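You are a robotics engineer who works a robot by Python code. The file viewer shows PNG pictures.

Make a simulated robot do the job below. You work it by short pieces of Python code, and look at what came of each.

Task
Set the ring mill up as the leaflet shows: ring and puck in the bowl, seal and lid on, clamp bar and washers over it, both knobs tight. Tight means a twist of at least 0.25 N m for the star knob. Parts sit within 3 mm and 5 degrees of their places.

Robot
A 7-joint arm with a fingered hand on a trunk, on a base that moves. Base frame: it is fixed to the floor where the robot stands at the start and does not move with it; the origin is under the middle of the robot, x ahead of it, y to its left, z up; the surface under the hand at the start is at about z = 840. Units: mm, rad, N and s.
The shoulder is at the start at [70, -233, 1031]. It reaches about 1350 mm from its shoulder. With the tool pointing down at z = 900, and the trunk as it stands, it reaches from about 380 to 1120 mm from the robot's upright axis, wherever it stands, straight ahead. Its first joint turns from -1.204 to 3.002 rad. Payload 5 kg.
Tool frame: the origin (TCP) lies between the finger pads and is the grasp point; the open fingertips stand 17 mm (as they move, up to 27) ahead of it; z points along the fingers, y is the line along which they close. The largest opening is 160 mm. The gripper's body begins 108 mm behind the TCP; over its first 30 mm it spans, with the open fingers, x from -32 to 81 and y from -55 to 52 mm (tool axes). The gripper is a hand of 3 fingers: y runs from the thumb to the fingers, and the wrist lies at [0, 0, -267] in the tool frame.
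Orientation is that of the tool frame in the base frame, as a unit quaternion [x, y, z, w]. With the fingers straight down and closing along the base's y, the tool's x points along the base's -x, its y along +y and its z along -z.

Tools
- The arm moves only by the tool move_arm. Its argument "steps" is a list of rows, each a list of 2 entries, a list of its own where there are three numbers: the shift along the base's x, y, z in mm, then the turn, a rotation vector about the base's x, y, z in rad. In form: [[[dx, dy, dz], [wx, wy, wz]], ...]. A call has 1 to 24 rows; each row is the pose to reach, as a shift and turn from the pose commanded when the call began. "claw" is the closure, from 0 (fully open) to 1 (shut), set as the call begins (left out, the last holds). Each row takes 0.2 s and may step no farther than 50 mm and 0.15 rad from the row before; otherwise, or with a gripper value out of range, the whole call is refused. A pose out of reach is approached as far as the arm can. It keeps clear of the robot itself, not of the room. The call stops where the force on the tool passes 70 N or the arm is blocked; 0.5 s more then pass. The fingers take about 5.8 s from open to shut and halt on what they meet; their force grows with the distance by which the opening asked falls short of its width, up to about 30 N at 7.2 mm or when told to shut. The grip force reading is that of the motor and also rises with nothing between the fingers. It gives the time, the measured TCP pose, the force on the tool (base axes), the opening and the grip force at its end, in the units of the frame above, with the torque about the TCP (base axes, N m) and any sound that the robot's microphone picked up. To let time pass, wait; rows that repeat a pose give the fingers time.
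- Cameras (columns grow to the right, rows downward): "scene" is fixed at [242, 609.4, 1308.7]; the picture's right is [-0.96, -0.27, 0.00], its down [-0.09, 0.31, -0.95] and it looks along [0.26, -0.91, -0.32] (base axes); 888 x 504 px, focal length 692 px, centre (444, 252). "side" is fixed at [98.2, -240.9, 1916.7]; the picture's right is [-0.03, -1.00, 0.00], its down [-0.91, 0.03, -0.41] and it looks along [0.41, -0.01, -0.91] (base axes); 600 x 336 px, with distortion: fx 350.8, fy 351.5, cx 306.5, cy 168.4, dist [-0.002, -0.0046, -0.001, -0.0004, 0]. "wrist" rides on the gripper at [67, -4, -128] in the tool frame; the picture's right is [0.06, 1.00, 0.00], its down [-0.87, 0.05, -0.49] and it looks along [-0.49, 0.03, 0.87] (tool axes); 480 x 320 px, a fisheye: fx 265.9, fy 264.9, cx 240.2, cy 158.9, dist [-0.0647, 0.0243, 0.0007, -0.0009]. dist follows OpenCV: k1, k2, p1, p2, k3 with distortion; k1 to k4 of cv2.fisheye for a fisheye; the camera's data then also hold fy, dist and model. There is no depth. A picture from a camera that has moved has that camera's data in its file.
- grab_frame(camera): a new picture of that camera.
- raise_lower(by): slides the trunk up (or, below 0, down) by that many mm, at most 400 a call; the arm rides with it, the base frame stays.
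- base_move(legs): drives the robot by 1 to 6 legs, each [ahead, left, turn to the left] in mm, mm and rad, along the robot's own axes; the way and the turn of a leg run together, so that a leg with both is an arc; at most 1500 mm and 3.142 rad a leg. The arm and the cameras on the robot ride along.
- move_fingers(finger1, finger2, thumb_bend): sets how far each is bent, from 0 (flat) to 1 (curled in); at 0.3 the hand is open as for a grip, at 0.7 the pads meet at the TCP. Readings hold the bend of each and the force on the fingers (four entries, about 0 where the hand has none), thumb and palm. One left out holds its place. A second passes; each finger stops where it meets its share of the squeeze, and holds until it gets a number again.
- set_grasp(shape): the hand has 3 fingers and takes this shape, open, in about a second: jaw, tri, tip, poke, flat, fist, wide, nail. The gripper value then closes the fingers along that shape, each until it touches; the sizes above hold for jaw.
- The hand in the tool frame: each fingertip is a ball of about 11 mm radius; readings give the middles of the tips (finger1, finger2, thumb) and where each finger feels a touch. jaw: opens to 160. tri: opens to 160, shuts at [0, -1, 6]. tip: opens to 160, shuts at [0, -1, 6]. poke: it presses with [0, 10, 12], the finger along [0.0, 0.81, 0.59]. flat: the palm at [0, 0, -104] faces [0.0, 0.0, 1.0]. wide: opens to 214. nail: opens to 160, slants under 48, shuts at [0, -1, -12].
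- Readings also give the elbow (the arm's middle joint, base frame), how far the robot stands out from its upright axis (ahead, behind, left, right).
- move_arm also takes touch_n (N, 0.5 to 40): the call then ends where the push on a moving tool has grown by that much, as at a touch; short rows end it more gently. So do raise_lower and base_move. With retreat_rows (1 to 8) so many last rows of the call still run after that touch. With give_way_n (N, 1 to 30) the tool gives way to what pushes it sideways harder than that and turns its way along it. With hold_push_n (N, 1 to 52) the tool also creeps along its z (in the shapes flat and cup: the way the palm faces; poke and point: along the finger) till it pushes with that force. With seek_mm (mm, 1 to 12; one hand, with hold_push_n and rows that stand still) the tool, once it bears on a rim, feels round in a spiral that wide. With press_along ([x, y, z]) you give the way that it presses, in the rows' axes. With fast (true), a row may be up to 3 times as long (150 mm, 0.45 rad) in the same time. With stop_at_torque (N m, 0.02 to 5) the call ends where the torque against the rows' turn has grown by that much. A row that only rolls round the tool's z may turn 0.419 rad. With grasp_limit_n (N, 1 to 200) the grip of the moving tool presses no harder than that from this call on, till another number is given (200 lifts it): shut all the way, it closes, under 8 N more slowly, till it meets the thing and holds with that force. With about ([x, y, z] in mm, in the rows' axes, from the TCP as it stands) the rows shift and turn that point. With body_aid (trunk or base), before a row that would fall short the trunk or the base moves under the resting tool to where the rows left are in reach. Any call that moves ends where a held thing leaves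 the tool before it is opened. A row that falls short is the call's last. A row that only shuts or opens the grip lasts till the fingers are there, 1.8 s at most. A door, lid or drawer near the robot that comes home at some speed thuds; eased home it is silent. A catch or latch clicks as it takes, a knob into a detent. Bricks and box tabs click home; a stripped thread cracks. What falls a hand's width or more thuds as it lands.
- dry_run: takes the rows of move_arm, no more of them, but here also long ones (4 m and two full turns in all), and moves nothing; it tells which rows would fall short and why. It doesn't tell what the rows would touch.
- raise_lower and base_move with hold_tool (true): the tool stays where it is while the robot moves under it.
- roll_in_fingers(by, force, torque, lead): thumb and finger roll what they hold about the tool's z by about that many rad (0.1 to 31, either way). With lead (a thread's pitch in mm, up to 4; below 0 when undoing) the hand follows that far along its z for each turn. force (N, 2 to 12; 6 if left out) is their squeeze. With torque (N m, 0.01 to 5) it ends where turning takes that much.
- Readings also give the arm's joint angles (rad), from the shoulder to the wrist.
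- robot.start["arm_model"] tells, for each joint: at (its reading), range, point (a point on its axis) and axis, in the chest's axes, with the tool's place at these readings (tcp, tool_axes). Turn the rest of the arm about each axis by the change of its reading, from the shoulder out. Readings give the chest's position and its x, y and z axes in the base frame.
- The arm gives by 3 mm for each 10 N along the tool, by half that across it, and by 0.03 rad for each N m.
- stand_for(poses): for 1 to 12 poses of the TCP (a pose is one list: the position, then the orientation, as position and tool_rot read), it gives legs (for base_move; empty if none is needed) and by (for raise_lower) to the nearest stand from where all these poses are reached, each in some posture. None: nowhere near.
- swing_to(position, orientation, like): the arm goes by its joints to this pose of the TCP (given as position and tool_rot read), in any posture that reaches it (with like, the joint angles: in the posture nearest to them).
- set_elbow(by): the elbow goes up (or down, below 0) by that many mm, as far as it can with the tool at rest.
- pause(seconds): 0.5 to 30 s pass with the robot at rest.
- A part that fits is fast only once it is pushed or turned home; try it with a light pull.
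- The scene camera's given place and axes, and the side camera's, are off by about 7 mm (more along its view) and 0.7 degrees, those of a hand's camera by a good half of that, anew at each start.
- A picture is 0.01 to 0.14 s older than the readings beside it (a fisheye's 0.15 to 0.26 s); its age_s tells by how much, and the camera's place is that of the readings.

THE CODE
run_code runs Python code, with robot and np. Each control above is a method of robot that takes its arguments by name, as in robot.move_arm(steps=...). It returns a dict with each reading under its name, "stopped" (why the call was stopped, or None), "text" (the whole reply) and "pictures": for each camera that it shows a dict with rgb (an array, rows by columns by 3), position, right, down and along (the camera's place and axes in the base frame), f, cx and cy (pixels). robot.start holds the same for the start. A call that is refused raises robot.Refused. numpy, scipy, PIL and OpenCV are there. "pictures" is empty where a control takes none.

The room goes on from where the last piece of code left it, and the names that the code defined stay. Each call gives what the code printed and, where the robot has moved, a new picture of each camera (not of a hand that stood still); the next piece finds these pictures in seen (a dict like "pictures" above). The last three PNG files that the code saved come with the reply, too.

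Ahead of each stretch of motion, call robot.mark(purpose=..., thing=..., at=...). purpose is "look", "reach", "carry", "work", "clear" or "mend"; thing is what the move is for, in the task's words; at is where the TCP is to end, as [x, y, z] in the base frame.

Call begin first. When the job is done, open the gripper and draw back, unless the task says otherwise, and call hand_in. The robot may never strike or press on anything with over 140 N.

Request:
begin()

```text
The code runs in /workdir/runs/start0.
t: 0.0
position: [549.3, -582.9, 1185.8]
tool_rot: [0.0, 1.0, 0.0, -0.001]
contact_force: [0.1, -0.4, -0.2]
moment: [-0.03, 0.03, -0.01]
width: 159.7
grasp_force: 0.1
shape: jaw
bend: [0.3, 0.3, 0.3]
finger forces: [0.1, 0.0, 0.0, 0.1, 0.1, 0.0]
fingertips: [[14.9, 89.9, 7.2], [-15.2, 90.0, 7.9], [0.7, -92.1, 5.5]]
joint angles: [0.007, 2.564, 0.077, 1.705, -1.454, 0.988, 0.236]
elbow: [104.1, -536.5, 1502.6]
trunk travel left (down, up): [-421.0, 519.0]
robot x, y, heading: [0.8, -1.6, 0.002]
stands out: [599.0, 280.0, 280.0, 689.0]
chest position: [1.4, -5.2, 1030.4]
chest axes: [[1.0, 0.0, -0.0022], [0.0, 1.0, 0.0048], [0.0022, -0.0048, 1.0]]
at 0 s; pictures: scene, wrist, side
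```

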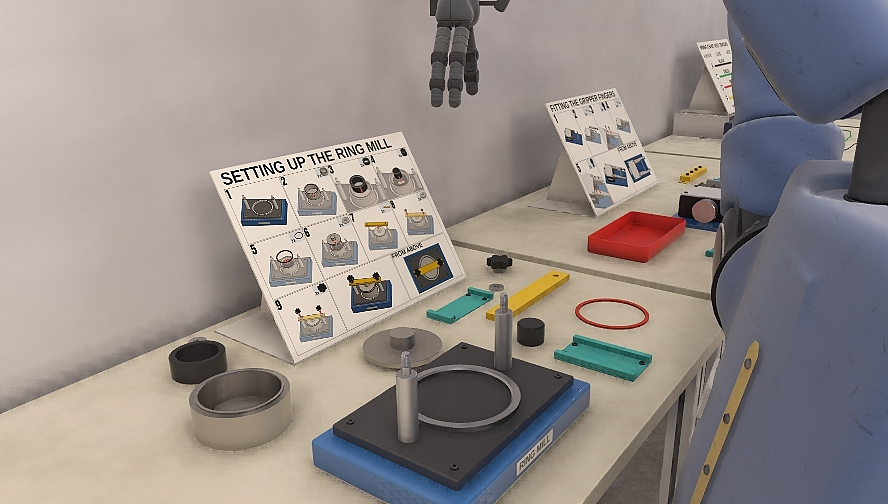

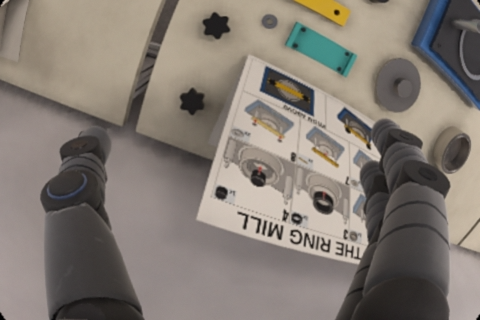

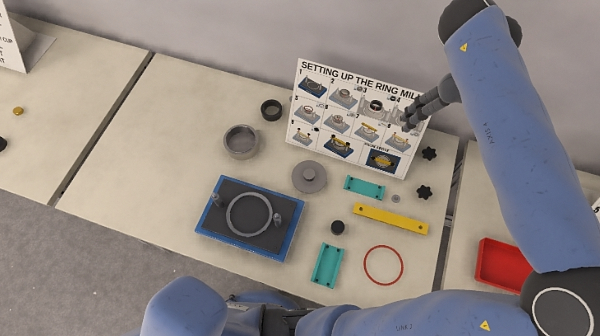

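```python
from PIL import Image
import cv2
S=robot.start
print(S.keys())
for k,p in S['pictures'].items():
    print(k,{a:b for a,b in p.items() if a!='rgb'})
print(S['arm_model'])
def crop(p,box,s,name):
    im=Image.fromarray(p['rgb'] if isinstance(p,dict) else p).crop(box)
    im=im.resize((int(im.width*s),int(im.height*s)),Image.LANCZOS); im.save(name)
P=S['pictures']
crop(P['scene'],(200,120,480,370),4.5,'a.png')
crop(P['side'],(180,40,480,310),4.5,'b.png')
crop(P['wrist'],(0,0,480,320),3,'c.png')
```

```text
dict_keys(['stopped', 'text', 't', 'position', 'tool_rot', 'contact_force', 'moment', 'width', 'grasp_force', 'shape', 'bend', 'finger forces', 'fingertips', 'joint angles', 'elbow', 'trunk travel left (down, up)', 'robot x, y, heading', 'stands out', 'chest position', 'chest axes', 'pictures', 'arm_model'])
scene {'position': array([ 242. ,  609.4, 1308.7]), 'right': array([-0.9619, -0.2734,  0.    ]), 'down': array([-0.0872,  0.3068, -0.9478]), 'along': array([ 0.2591, -0.9116, -0.319 ]), 'f': 692.4, 'cx': 444.0, 'cy': 252.0, 'age_s': 0.105}
wrist {'position': array([ 482.8, -587.3, 1313.2]), 'right': array([-0.0649,  0.9979,  0.0017]), 'down': array([0.8699, 0.0557, 0.4901]), 'along': array([ 0.489 ,  0.0333, -0.8717]), 'f': 265.9, 'cx': 240.2, 'cy': 158.9, 'fy': 264.9, 'dist': array([-0.0647,  0.0243,  0.0007, -0.0009]), 'model': 'fisheye', 'age_s': 0.181}
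side {'position': array([  98.2, -240.9, 1916.7]), 'right': array([-0.0284, -0.9996,  0.    ]), 'down': array([-0.913,  0.026, -0.407]), 'along': array([ 0.4069, -0.0116, -0.9134]), 'f': 350.8, 'cx': 306.5, 'cy': 168.4, 'fy': 351.5, 'dist': array([-0.002 , -0.0046, -0.001 , -0.0004,  0.    ]), 'model': 'radial', 'age_s': 0.111}
{'at': [0.00681, 2.56441, 0.07662, 1.70431, -1.45368, 0.98768, 0.23544], 'range': [[-1.15192, 2.96706], [-0.40143, 2.56563], [-2.56563, 2.56563], [0.03491, 2.51327], [-1.46608, 1.46608], [-2.00713, 2.00713], [-3.00197, 3.00197]], 'point': [[67.7, -140.3, 1.4], [67.7, -228.2, 1.8], [66.4, -319.5, 143.4], [101.0, -530.0, 475.8], [525.1, -492.3, 481.1], [543.6, -569.2, 430.0], [543.8, -569.7, 375.0]], 'axis': [[0.0, -1.0, 0.0048], [-1.0, 0.0, -0.009], [-0.0076, -0.5417, 0.8406], [-0.0814, 0.8381, 0.5394], [0.1252, -0.5283, 0.8398], [0.9725, 0.2328, 0.0015], [0.0036, -0.0087, -1.0]], 'slides': [False, False, False, False, False, False, False], 'tcp': [544.6, -571.5, 163.3], 'tool_axes': [[-1.0, 0.0004, -0.0036], [0.0004, 1.0, -0.0087], [0.0036, -0.0087, -1.0]]}
at 0 s; pictures: a.png, b.png, c.png
```

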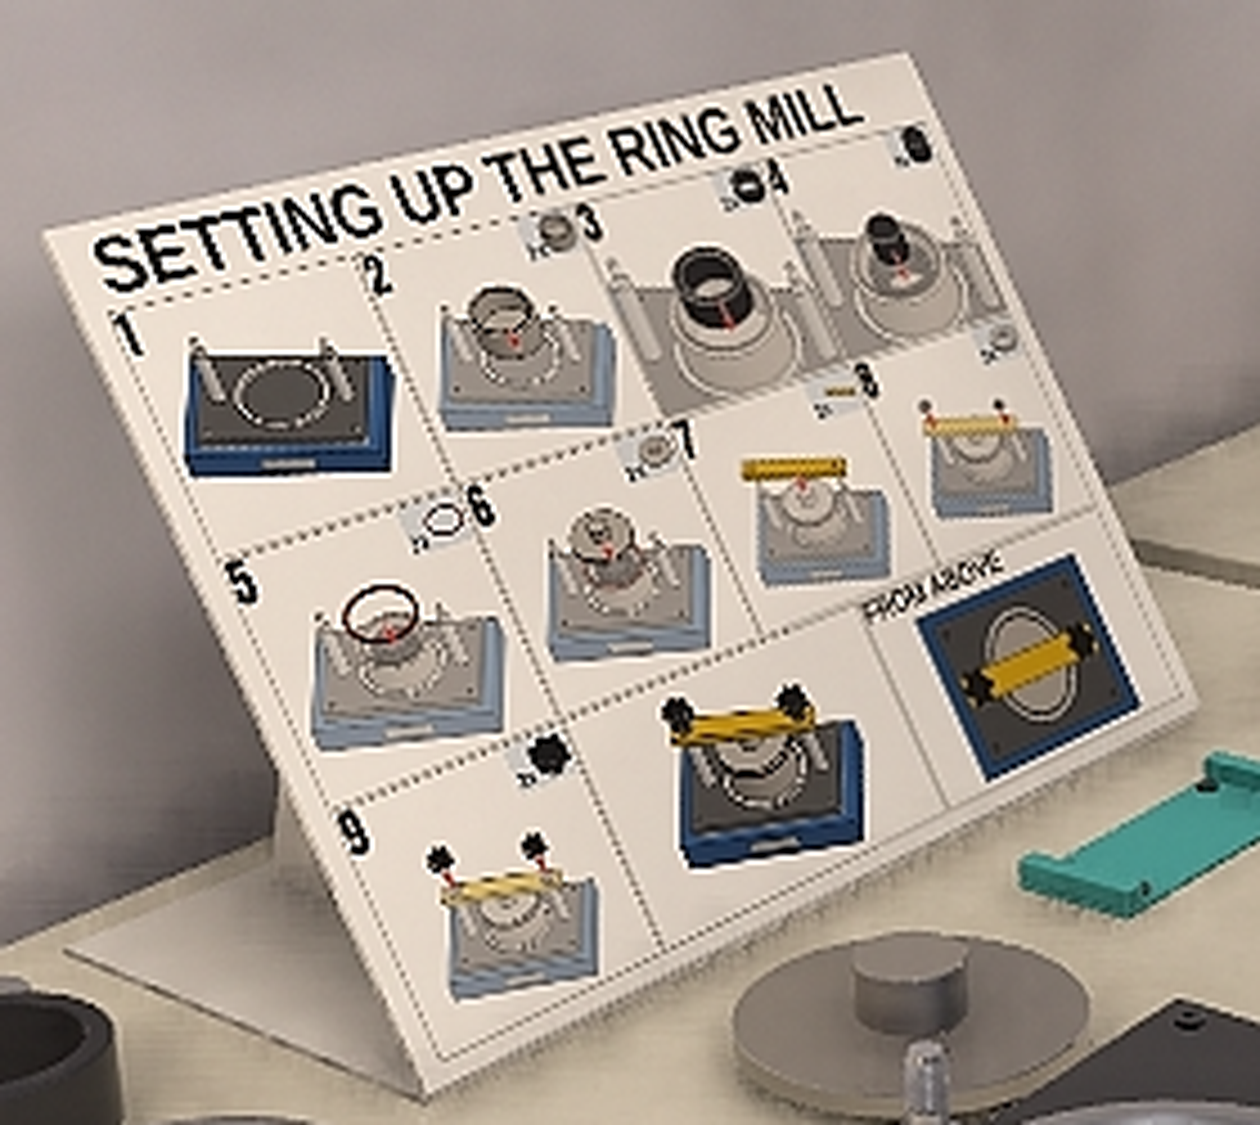

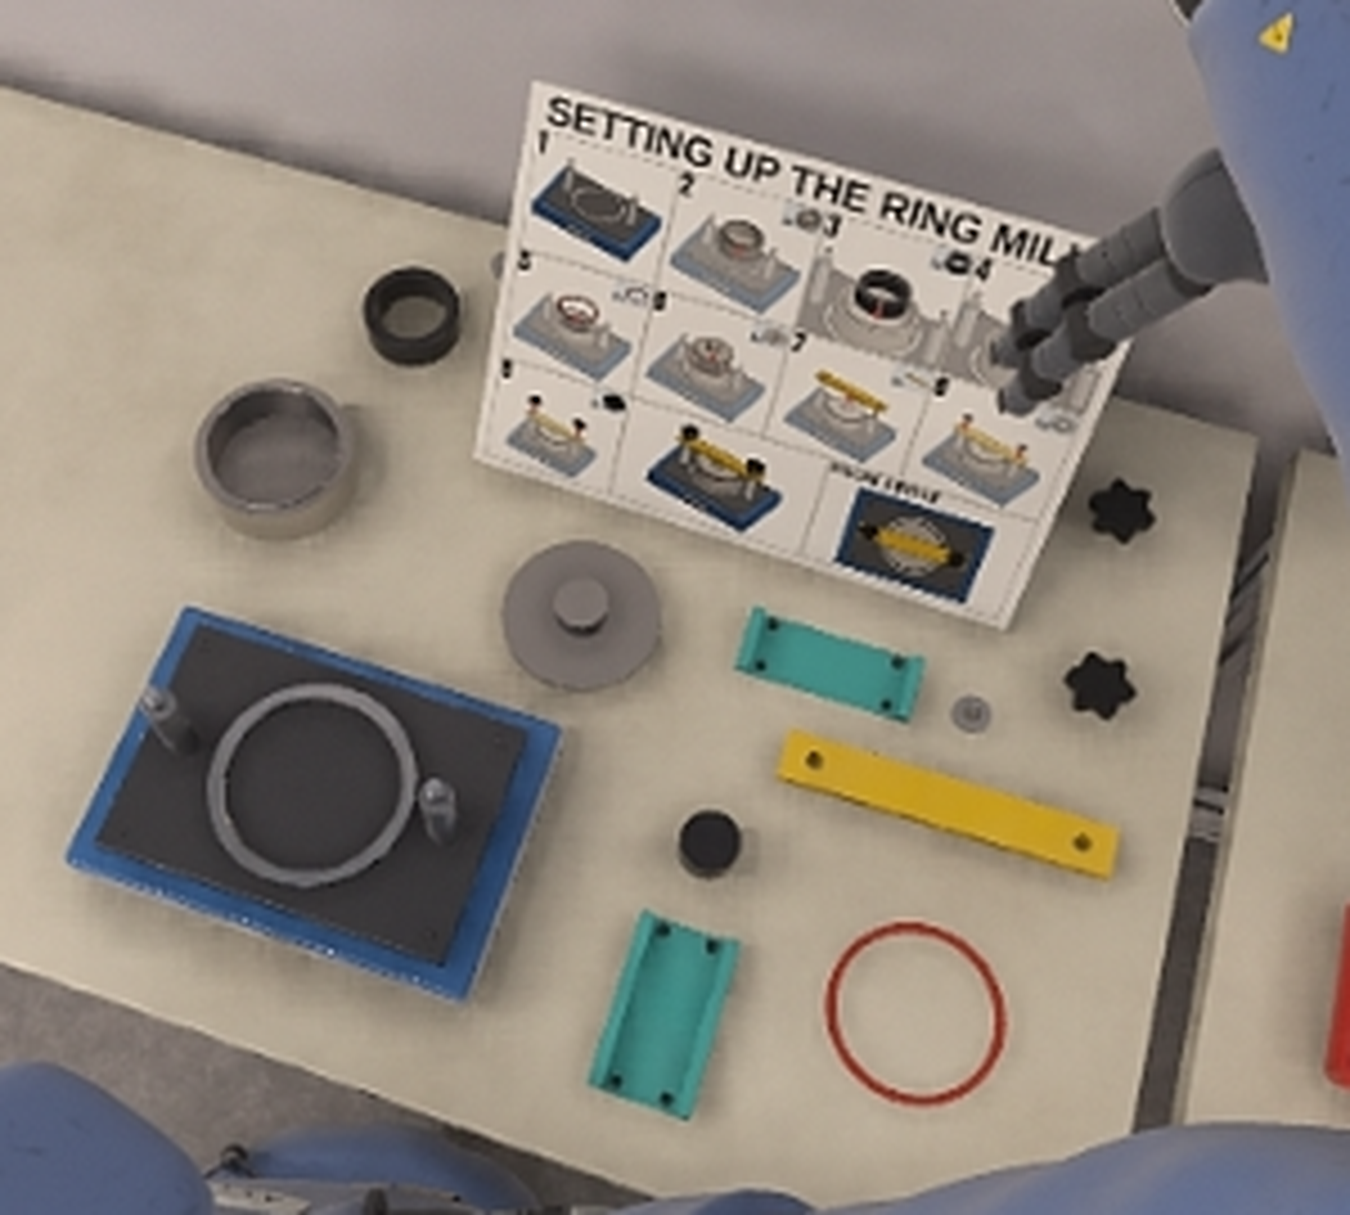

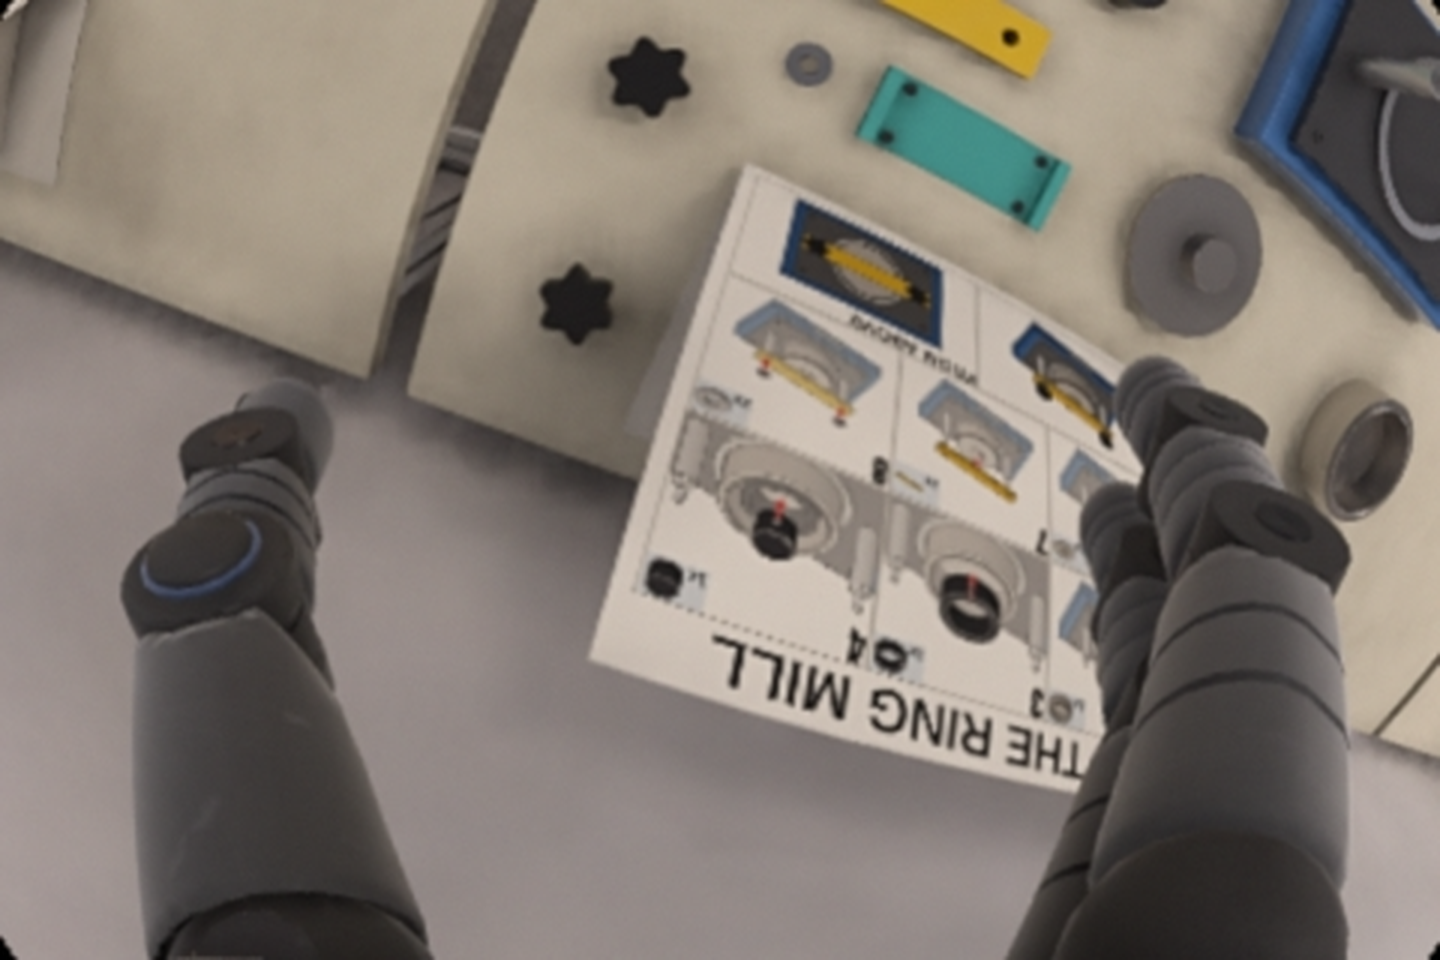

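```python
from scipy.spatial.transform import Rotation as Rot
from scipy.optimize import least_squares
def grab(cam,n=6):
    ps=[robot.grab_frame(camera=cam)['pictures'][cam] for i in range(n)]
    p=dict(ps[-1]); p['rgb']=np.clip(np.mean([q['rgb'].astype(float) for q in ps],0)+.5,0,255).astype(np.uint8)
    return p
P0={c:grab(c,8) for c in ['scene','side','wrist']}
def crop(p,box,s,name,g=1.0):
    a=p['rgb'] if isinstance(p,dict) else p
    if g!=1: a=(255*(a/255.)**g).astype(np.uint8)
    im=Image.fromarray(a).crop(box)
    im=im.resize((int(im.width*s),int(im.height*s)),Image.BICUBIC); im.save(name)
crop(P0['scene'],(150,320,330,460),7,'a.png',0.8)
crop(P0['scene'],(300,280,600,504),5,'b.png',0.8)
crop(P0['scene'],(410,235,670,390),6,'c.png',0.8)
```

```text
at 0 s; pictures: a.png, b.png, c.png
```

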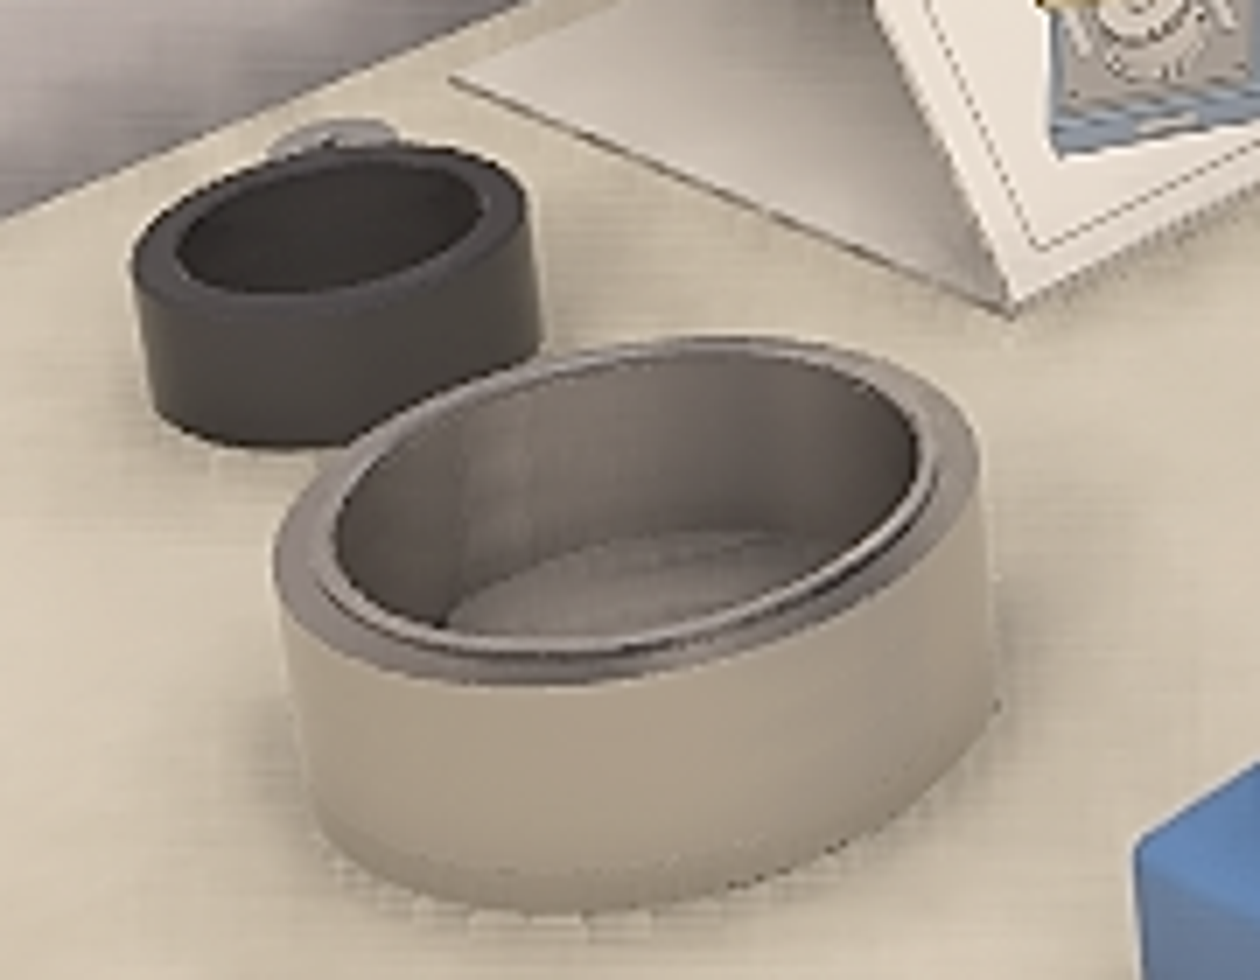

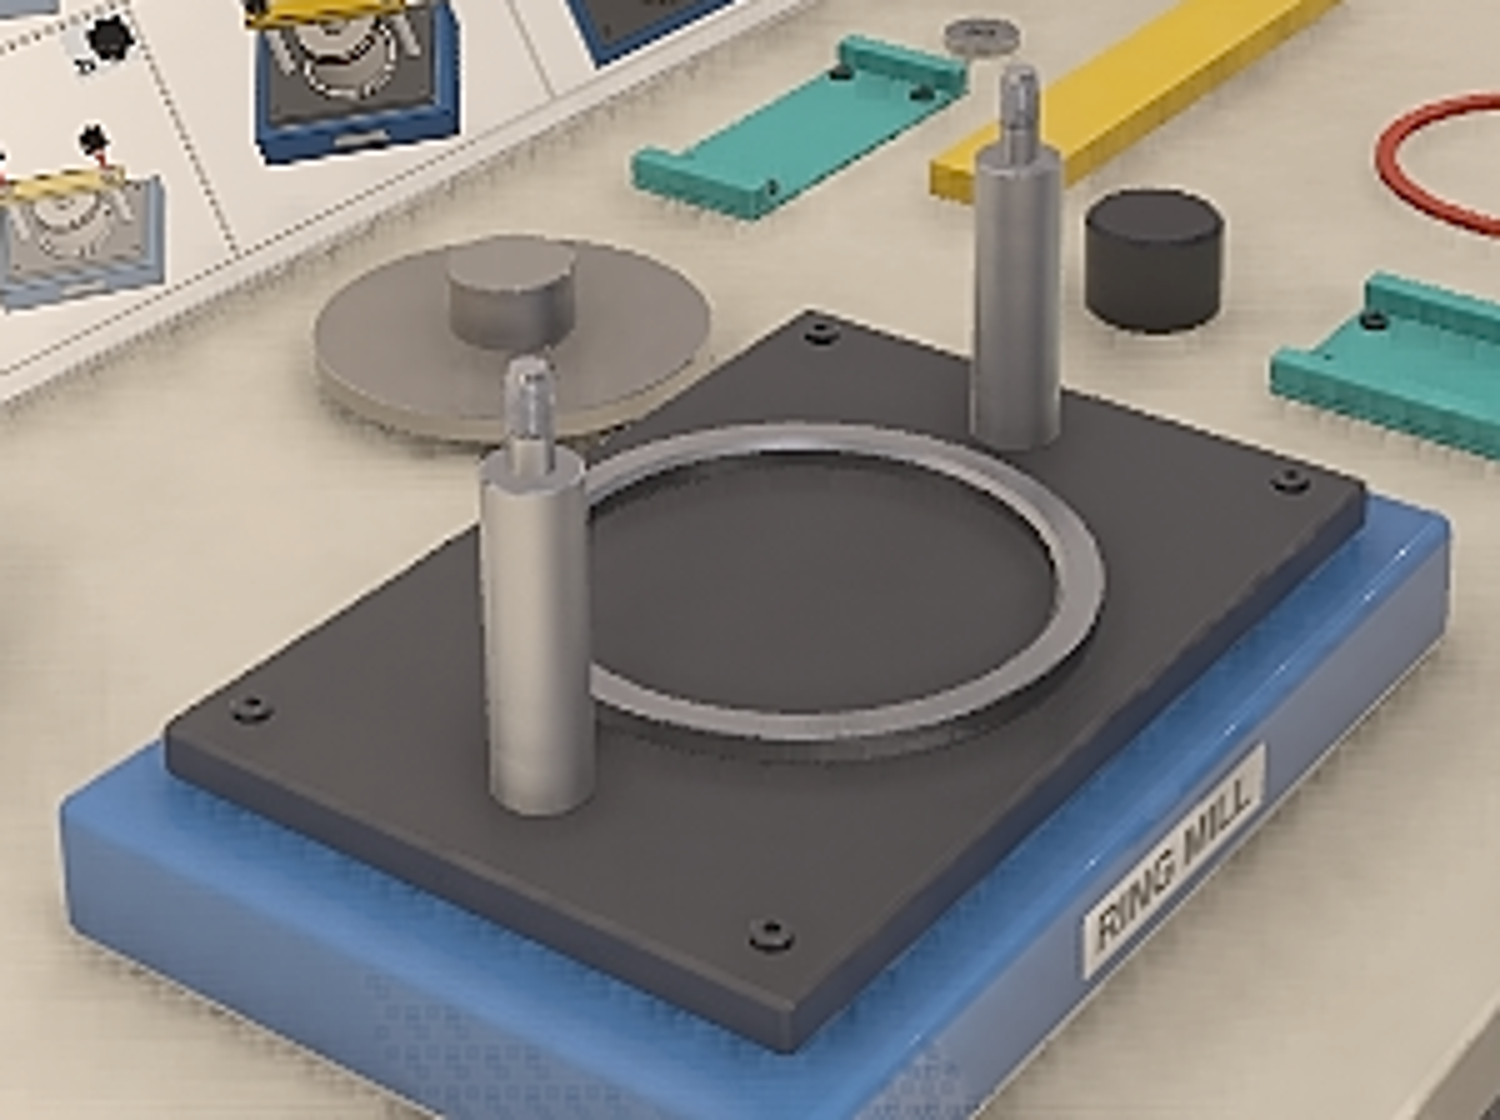

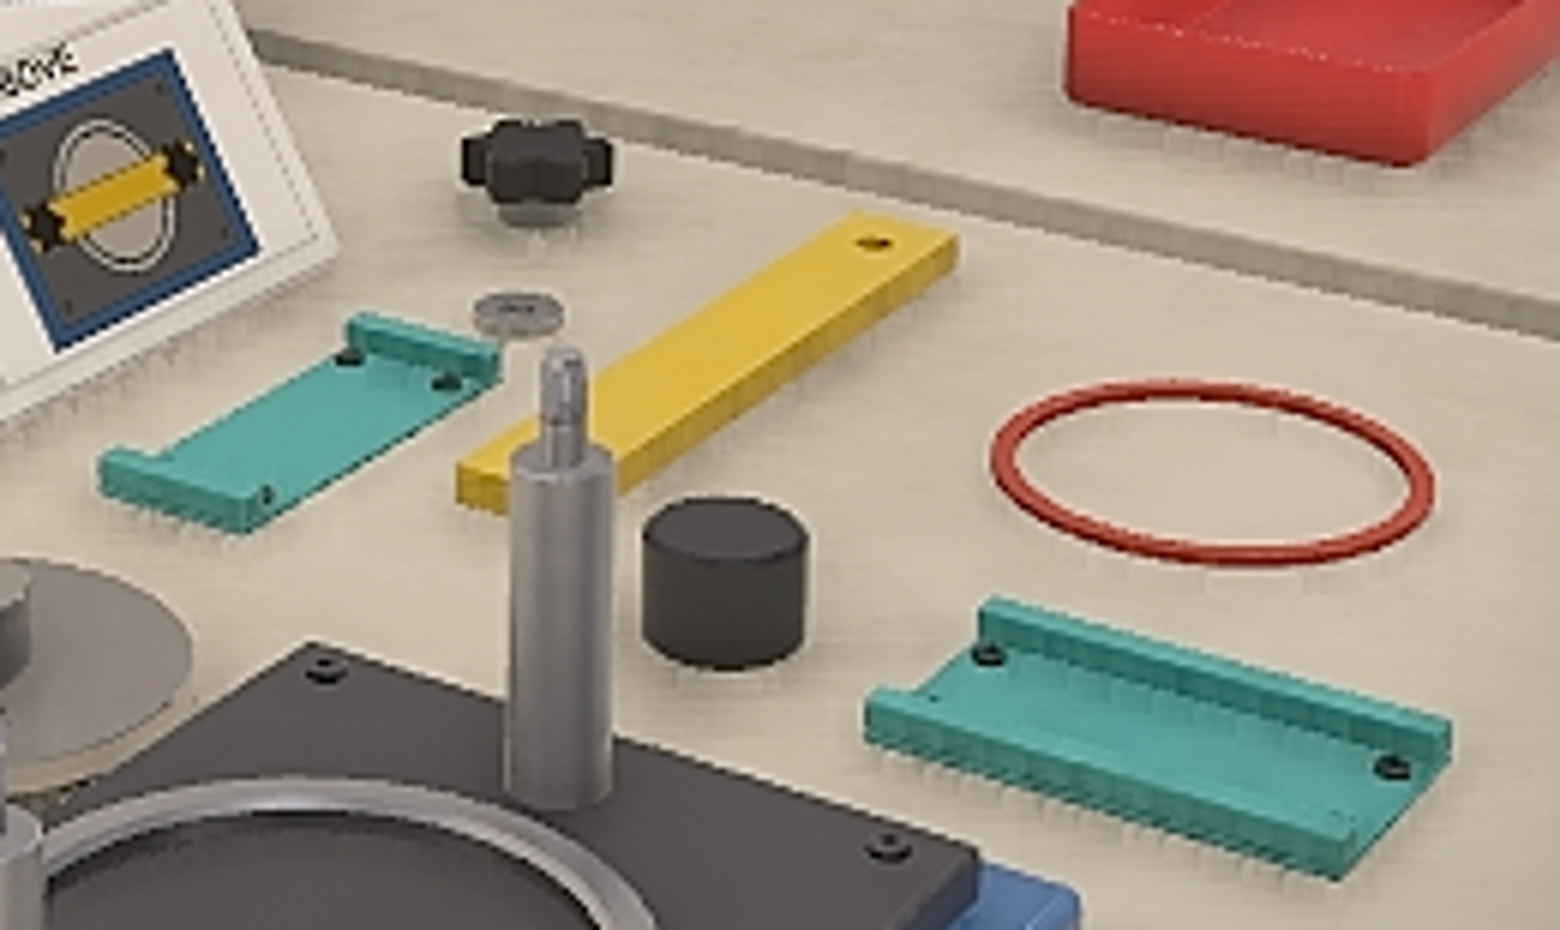

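```python
crop(P0['side'],(185,90,335,270),7,'a.png',0.75)
crop(P0['side'],(300,135,450,295),8,'b.png',0.8)
crop(P0['wrist'],(160,0,480,190),4.5,'c.png',0.8)
```

```text
at 0 s; pictures: a.png, b.png, c.png
```

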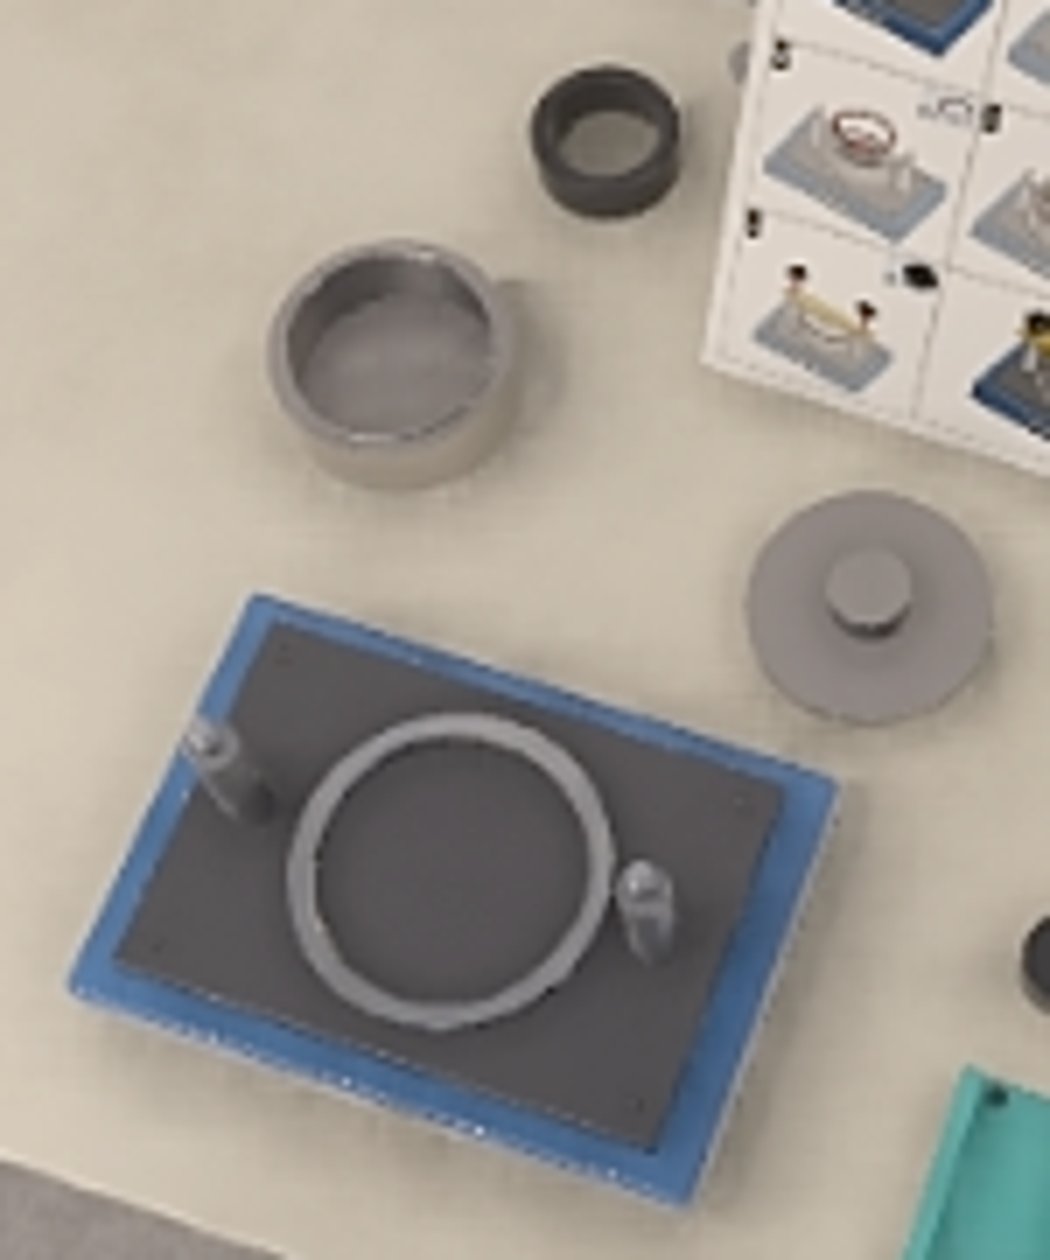

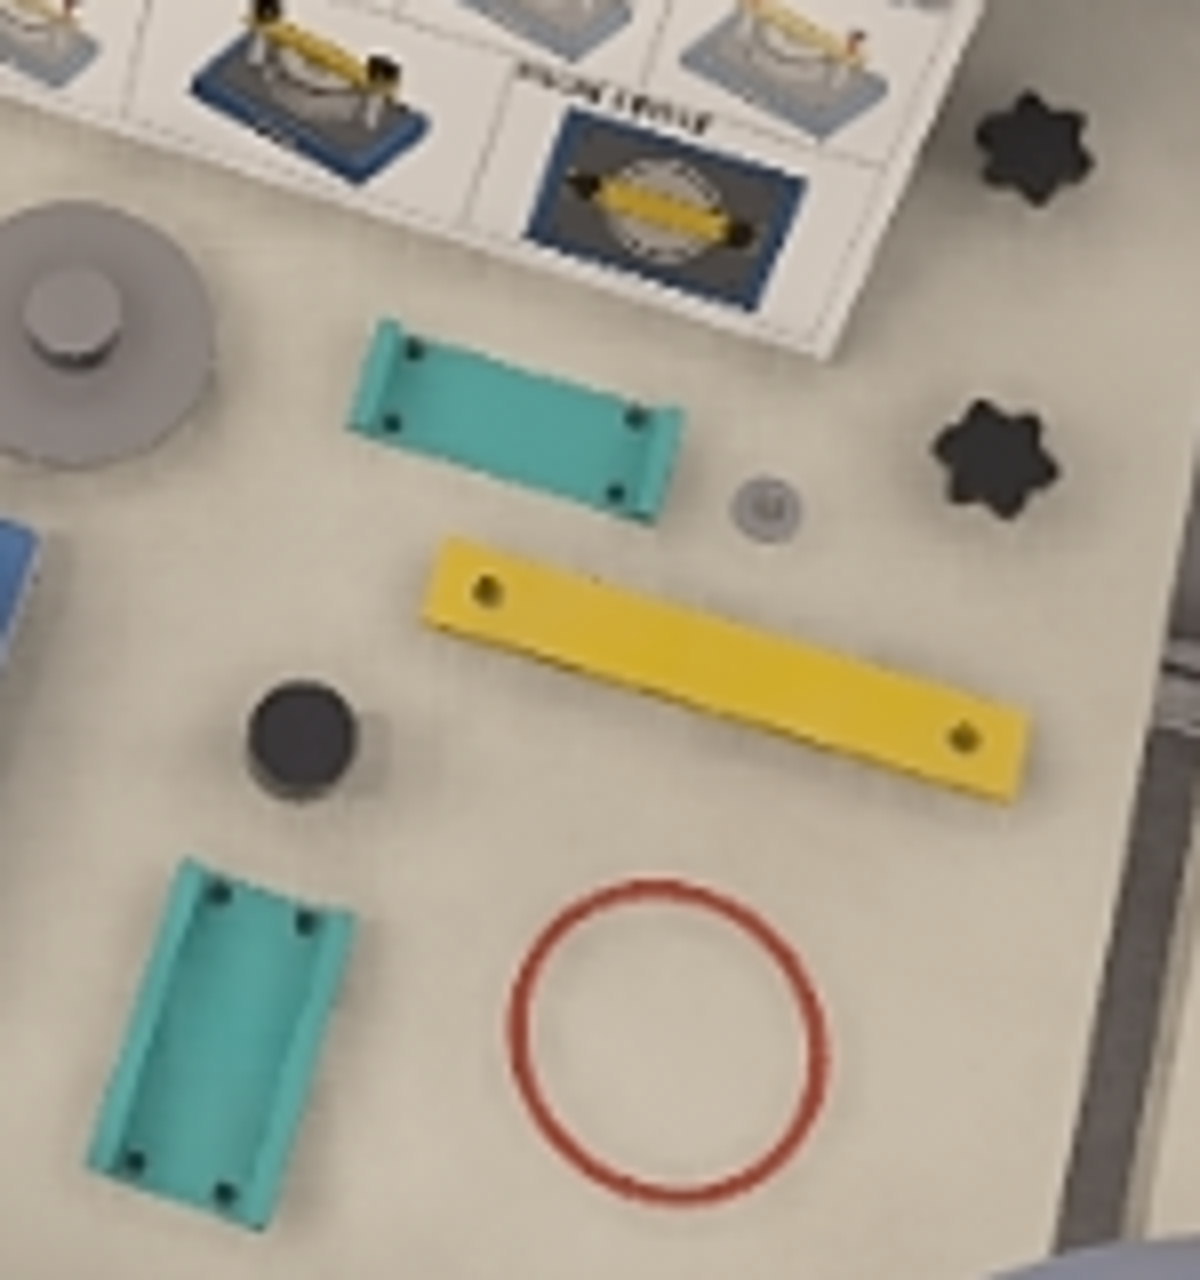

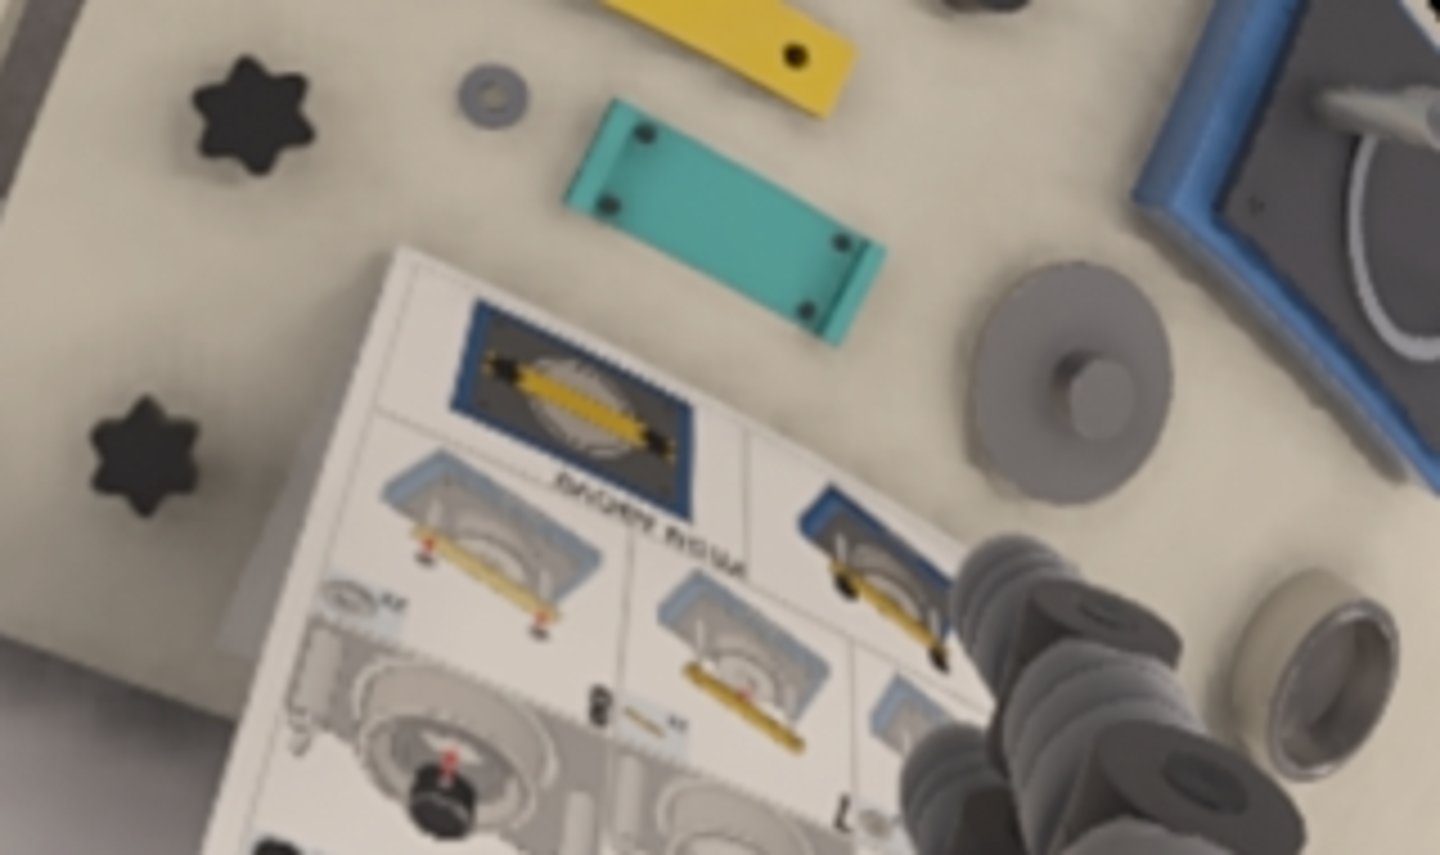

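```python
np.set_printoptions(precision=2,suppress=True,linewidth=160)
CORR={'scene':np.zeros(6),'side':np.zeros(6),'wrist':np.zeros(6)}
def kind(p): 
    return 'wrist' if p.get('model')=='fisheye' else ('side' if p.get('model')=='radial' else 'scene')
def campose(p,corr=None):
    c=(corr or CORR)[kind(p)]
    if '_R' not in p:
        R=np.array([p['right'],p['down'],p['along']]).T
        u,_,vt=np.linalg.svd(R); p['_R']=u@vt
    R=p['_R']
    return np.array(p['position'])+R@c[:3], R@Rot.from_rotvec(c[3:]).as_matrix()
def proj(p,X,corr=None):
    o,R=campose(p,corr); X=np.asarray(X,float); q=(np.atleast_2d(X)-o)@R
    k=kind(p); fx=p['f']; fy=p.get('fy',fx)
    if k=='wrist':
        r=np.hypot(q[:,0],q[:,1])+1e-12; th=np.arctan2(r,q[:,2]); d=p['dist']
        td=th*(1+d[0]*th**2+d[1]*th**4+d[2]*th**6+d[3]*th**8)
        x=q[:,0]/r*td; y=q[:,1]/r*td
    else:
        x=q[:,0]/q[:,2]; y=q[:,1]/q[:,2]
        if k=='side':
            d=p['dist']; r2=x*x+y*y; f=1+d[0]*r2+d[1]*r2**2+d[4]*r2**3
            x,y=x*f+2*d[2]*x*y+d[3]*(r2+2*x*x), y*f+d[2]*(r2+2*y*y)+2*d[3]*x*y
    uv=np.c_[fx*x+p['cx'],fy*y+p['cy']]
    return uv[0] if X.ndim==1 else uv
def ray(p,uv,corr=None):
    o,R=campose(p,corr); k=kind(p); fx=p['f']; fy=p.get('fy',fx)
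    x=(uv[0]-p['cx'])/fx; y=(uv[1]-p['cy'])/fy
    if k=='wrist':
        td=np.hypot(x,y)+1e-12; th=td; d=p['dist']
        for i in range(30): th=td/(1+d[0]*th**2+d[1]*th**4+d[2]*th**6+d[3]*th**8)
        v=np.array([x/td*np.sin(th),y/td*np.sin(th),np.cos(th)])
    else:
        if k=='side':
            x,y=cv2.undistortPoints(np.array([[[x,y]]]),np.eye(3),np.array(p['dist']))[0,0]
        v=np.array([x,y,1.]); v/=np.linalg.norm(v)
    return o,R@v
def onz(p,uv,z):
    o,v=ray(p,uv); return o+v*(z-o[2])/v[2]
OBS=[]
def add(p,off,s,d,sig=0.5):
    for n,uv in d.items(): OBS.append((p,n,np.array(off)+np.array(uv[:2])/s, sig*(uv[2] if len(uv)>2 else 1)))
add(P0['scene'],(300,280),5,dict(sFL=(821,328),sFR=(1290,476),sNL=(251,705),sNR=(771,930),cFL=(810,309),cFR=(1366,484),cNL=(164,726),cNR=(790,1005),tipA=(530,362),tipB=(1019,70),lid=(511,263),puck=(1155,214)))
add(P0['scene'],(410,235),6,dict(t1c=(346,355),t1d=(446,380),t1b=(263,493),t2b=(988,653),t2d=(1392,765),holeB=(874,243),w1=(518,309),k1=(538,141,2),seal=(1210,467,2),lfR=(341,254,2)))
add(P0['scene'],(150,320),7,dict(lfL=(1012,305,2),bowl=(630,493,2),ring=(331,226,2)))
add(P0['side'],(185,90),7,dict(cNL=(275,620),cFL=(785,787),cFR=(655,1155),cNR=(114,962),sNL=(286,657),sFL=(741,800),sFR=(638,1105),sNR=(158,940),tipA=(198,722,2),tipB=(642,872,2),lid=(869,588),ring=(606,130),bowl=(391,346),lfL=(702,360,2)))
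add(P0['side'],(300,135),8,dict(t1a=(414,348),t1b=(391,422),t1c=(636,417),t1d=(616,492),t2b=(305,921),t2d=(225,1193),holeA=(487,591),holeB=(964,738),w1=(768,509),k1=(996,456),k2=(1036,143),puck=(302,733),seal=(668,1043),lfR=(830,360,2)))
add(P0['wrist'],(160,0),4.5,dict(k1=(254,115),k2=(145,459),w1=(493,96),holeA=(796,55),t1d=(645,132),t1c=(608,205),t1b=(842,242),t1a=(807,311),lid=(1102,398),lfR=(400,246,2),sFL=(1257,206),bowl=(1334,688,2)))
add(P0['scene'],(200,120),4.5,dict(lfTL=(42,232,2),lfTR=(906,52,2)))
add(P0['side'],(180,40),4.5,dict(lfTL=(533,82,2)))
add(P0['wrist'],(0,0),3,dict(lfTR=(589,659,2)))
PRI=[] # (name, axis, value, sigma)
PT={}
def tri(name):
    A=np.zeros((3,3));b=np.zeros(3)
    for p,n,uv,s in OBS:
        if n==name:
            o,v=ray(p,uv); M=np.eye(3)-np.outer(v,v); A+=M;b+=M@o
    return np.linalg.lstsq(A,b,rcond=None)[0]
def BA(show=True):
    from collections import Counter
    cnt=Counter(o[1] for o in OBS); names=[n for n in cnt if cnt[n]>1 or any(q[0]==n for q in PRI)]
    idx={n:i for i,n in enumerate(names)}
    x0=np.r_[CORR['scene'],CORR['side'],CORR['wrist'],np.ravel([PT[n] if n in PT else tri(n) for n in names])]
    groups={}
    for o in OBS:
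        if o[1] in idx: groups.setdefault(id(o[0]),[]).append(o)
    G=[(g[0][0],[idx[o[1]] for o in g],np.array([o[2] for o in g]),np.array([o[3] for o in g])) for g in groups.values()]
    sg=np.r_[[4,4,7,.008,.008,.008]*2,[2.3,2.3,4,.0045,.0045,.0045]]
    def res(x):
        c={'scene':x[:6],'side':x[6:12],'wrist':x[12:18]}; X=x[18:].reshape(-1,3)
        r=[x[:18]/sg]
        for p,ii,uv,s in G: r.append(((proj(p,X[ii],c)-uv)/s[:,None]).ravel())
        r.append([(X[idx[n]][a]-v)/s for n,a,v,s in PRI])
        return np.concatenate(r)
    sol=least_squares(res,x0,x_scale='jac',loss='soft_l1',f_scale=2)
    x=sol.x; CORR.update(scene=x[:6],side=x[6:12],wrist=x[12:18])
    sd=np.sqrt(np.diag(np.linalg.pinv(sol.jac.T@sol.jac)))
    for n in names: PT[n]=x[18+3*idx[n]:21+3*idx[n]]
    if show:
        for i,k in enumerate(['scene','side','wrist']): print(k,CORR[k][:3],np.degrees(CORR[k][3:]),'sd',sd[6*i:6*i+3],np.degrees(sd[6*i+3:6*i+6]))
        for n in names: print(n,PT[n],sd[18+3*idx[n]:21+3*idx[n]],[round(float(np.linalg.norm(proj(o[0],PT[n])-o[2])),1) for o in OBS if o[1]==n])
BA()
```

```text
scene [ 4.6   0.64 -1.38] [-0.15 -0.3   0.12] sd [3.9  3.62 5.82] [0.25 0.2  0.34]
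side [-0.74 -3.12  1.44] [ 0.3  -0.15 -0.19] sd [3.67 3.89 4.64] [0.23 0.22 0.21]
wrist [-0.08  0.28  0.81] [ 0.   -0.25  0.47] sd [2.25 2.19 3.39] [0.24 0.26 0.23]
sFL [ 444.71 -200.11  892.81] [2.94 3.35 4.32] [0.0, 0.2, 0.1]
sFR [ 314.13 -155.92  891.31] [2.93 3.52 4.13] [0.1, 0.1]
sNL [520.28   5.25 889.47] [3.18 3.94 4.3 ] [0.2, 0.5]
sNR [389.75  50.82 888.9 ] [3.08 4.05 4.05] [0.0, 0.0]
cFL [ 452.5  -218.8   888.57] [2.96 3.43 4.41] [0.1, 0.1]
cFR [ 295.95 -162.91  888.03] [2.96 3.52 4.15] [0.3, 0.8]
cNL [538.33  12.1  885.33] [3.23 3.97 4.37] [0.0, 0.1]
cNR [380.91  69.38 886.6 ] [3.1  4.11 4.05] [0.0, 0.0]
tipA [450.35  14.72 987.37] [3.03 4.28 3.82] [0.0, 0.4]
tipB [ 385.89 -164.29  987.69] [2.83 4.01 3.88] [0.0, 0.4]
lid [ 553.02 -257.43  872.07] [3.12 3.27 4.66] [0.1, 0.4, 0.2]
puck [ 377.27 -340.89  872.47] [2.97 3.34 4.66] [0.0, 0.0]
t1c [ 512.3  -488.32  845.93] [3.19 3.01 5.29] [0.3, 0.1, 0.3]
t1d [ 479.82 -476.44  846.47] [3.12 3.   5.19] [0.1, 0.1, 0.2]
t1b [ 511.27 -387.57  845.63] [3.13 3.06 5.  ] [0.5, 0.5, 0.3]
t2b [ 310.88 -340.07  846.79] [3.03 3.4  4.74] [0.1, 0.2]
t2d [ 213.49 -304.88  847.51] [3.13 3.44 4.64] [0.1, 0.1]
holeB [ 373.09 -597.86  855.43] [3.26 3.7  5.54] [0.1, 0.1]
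w1 [ 471.83 -536.87  846.26] [3.16 3.05 5.39] [0.1, 0.1, 0.2]
k1 [ 484.9  -625.07  868.19] [3.23 3.24 5.88] [0.5, 0.4, 0.2]
seal [ 263.71 -472.65  846.21] [3.25 3.48 5.4 ] [0.4, 0.2]
lfR [ 535.53 -568.94  846.07] [3.52 3.42 5.92] [0.4, 0.5, 0.5]
lfL [ 689.39 -180.07  841.37] [4.21 4.74 5.69] [0.3, 0.7]
bowl [680.63 -31.71 881.88] [3.67 3.93 4.86] [0.3, 0.3, 1.1]
ring [ 812.59 -132.07  865.66] [4.33 3.95 5.63] [0.1, 0.1]
t1a [ 544.12 -399.59  847.19] [3.3  3.21 5.94] [0.2, 0.1]
holeA [ 436.8  -419.59  854.17] [3.09 3.09 5.66] [0.2, 0.1]
k2 [ 622.21 -663.38  868.32] [ 4.93  4.06 10.95] [0.1, 0.1]
lfTL [ 830.4  -232.89 1100.5 ] [4.68 4.17 4.83] [0.1, 0.2]
lfTR [ 677.56 -623.13 1104.58] [4.37 2.96 4.86] [0.1, 0.1]
at 0 s; pictures: none, as the robot has not moved
```

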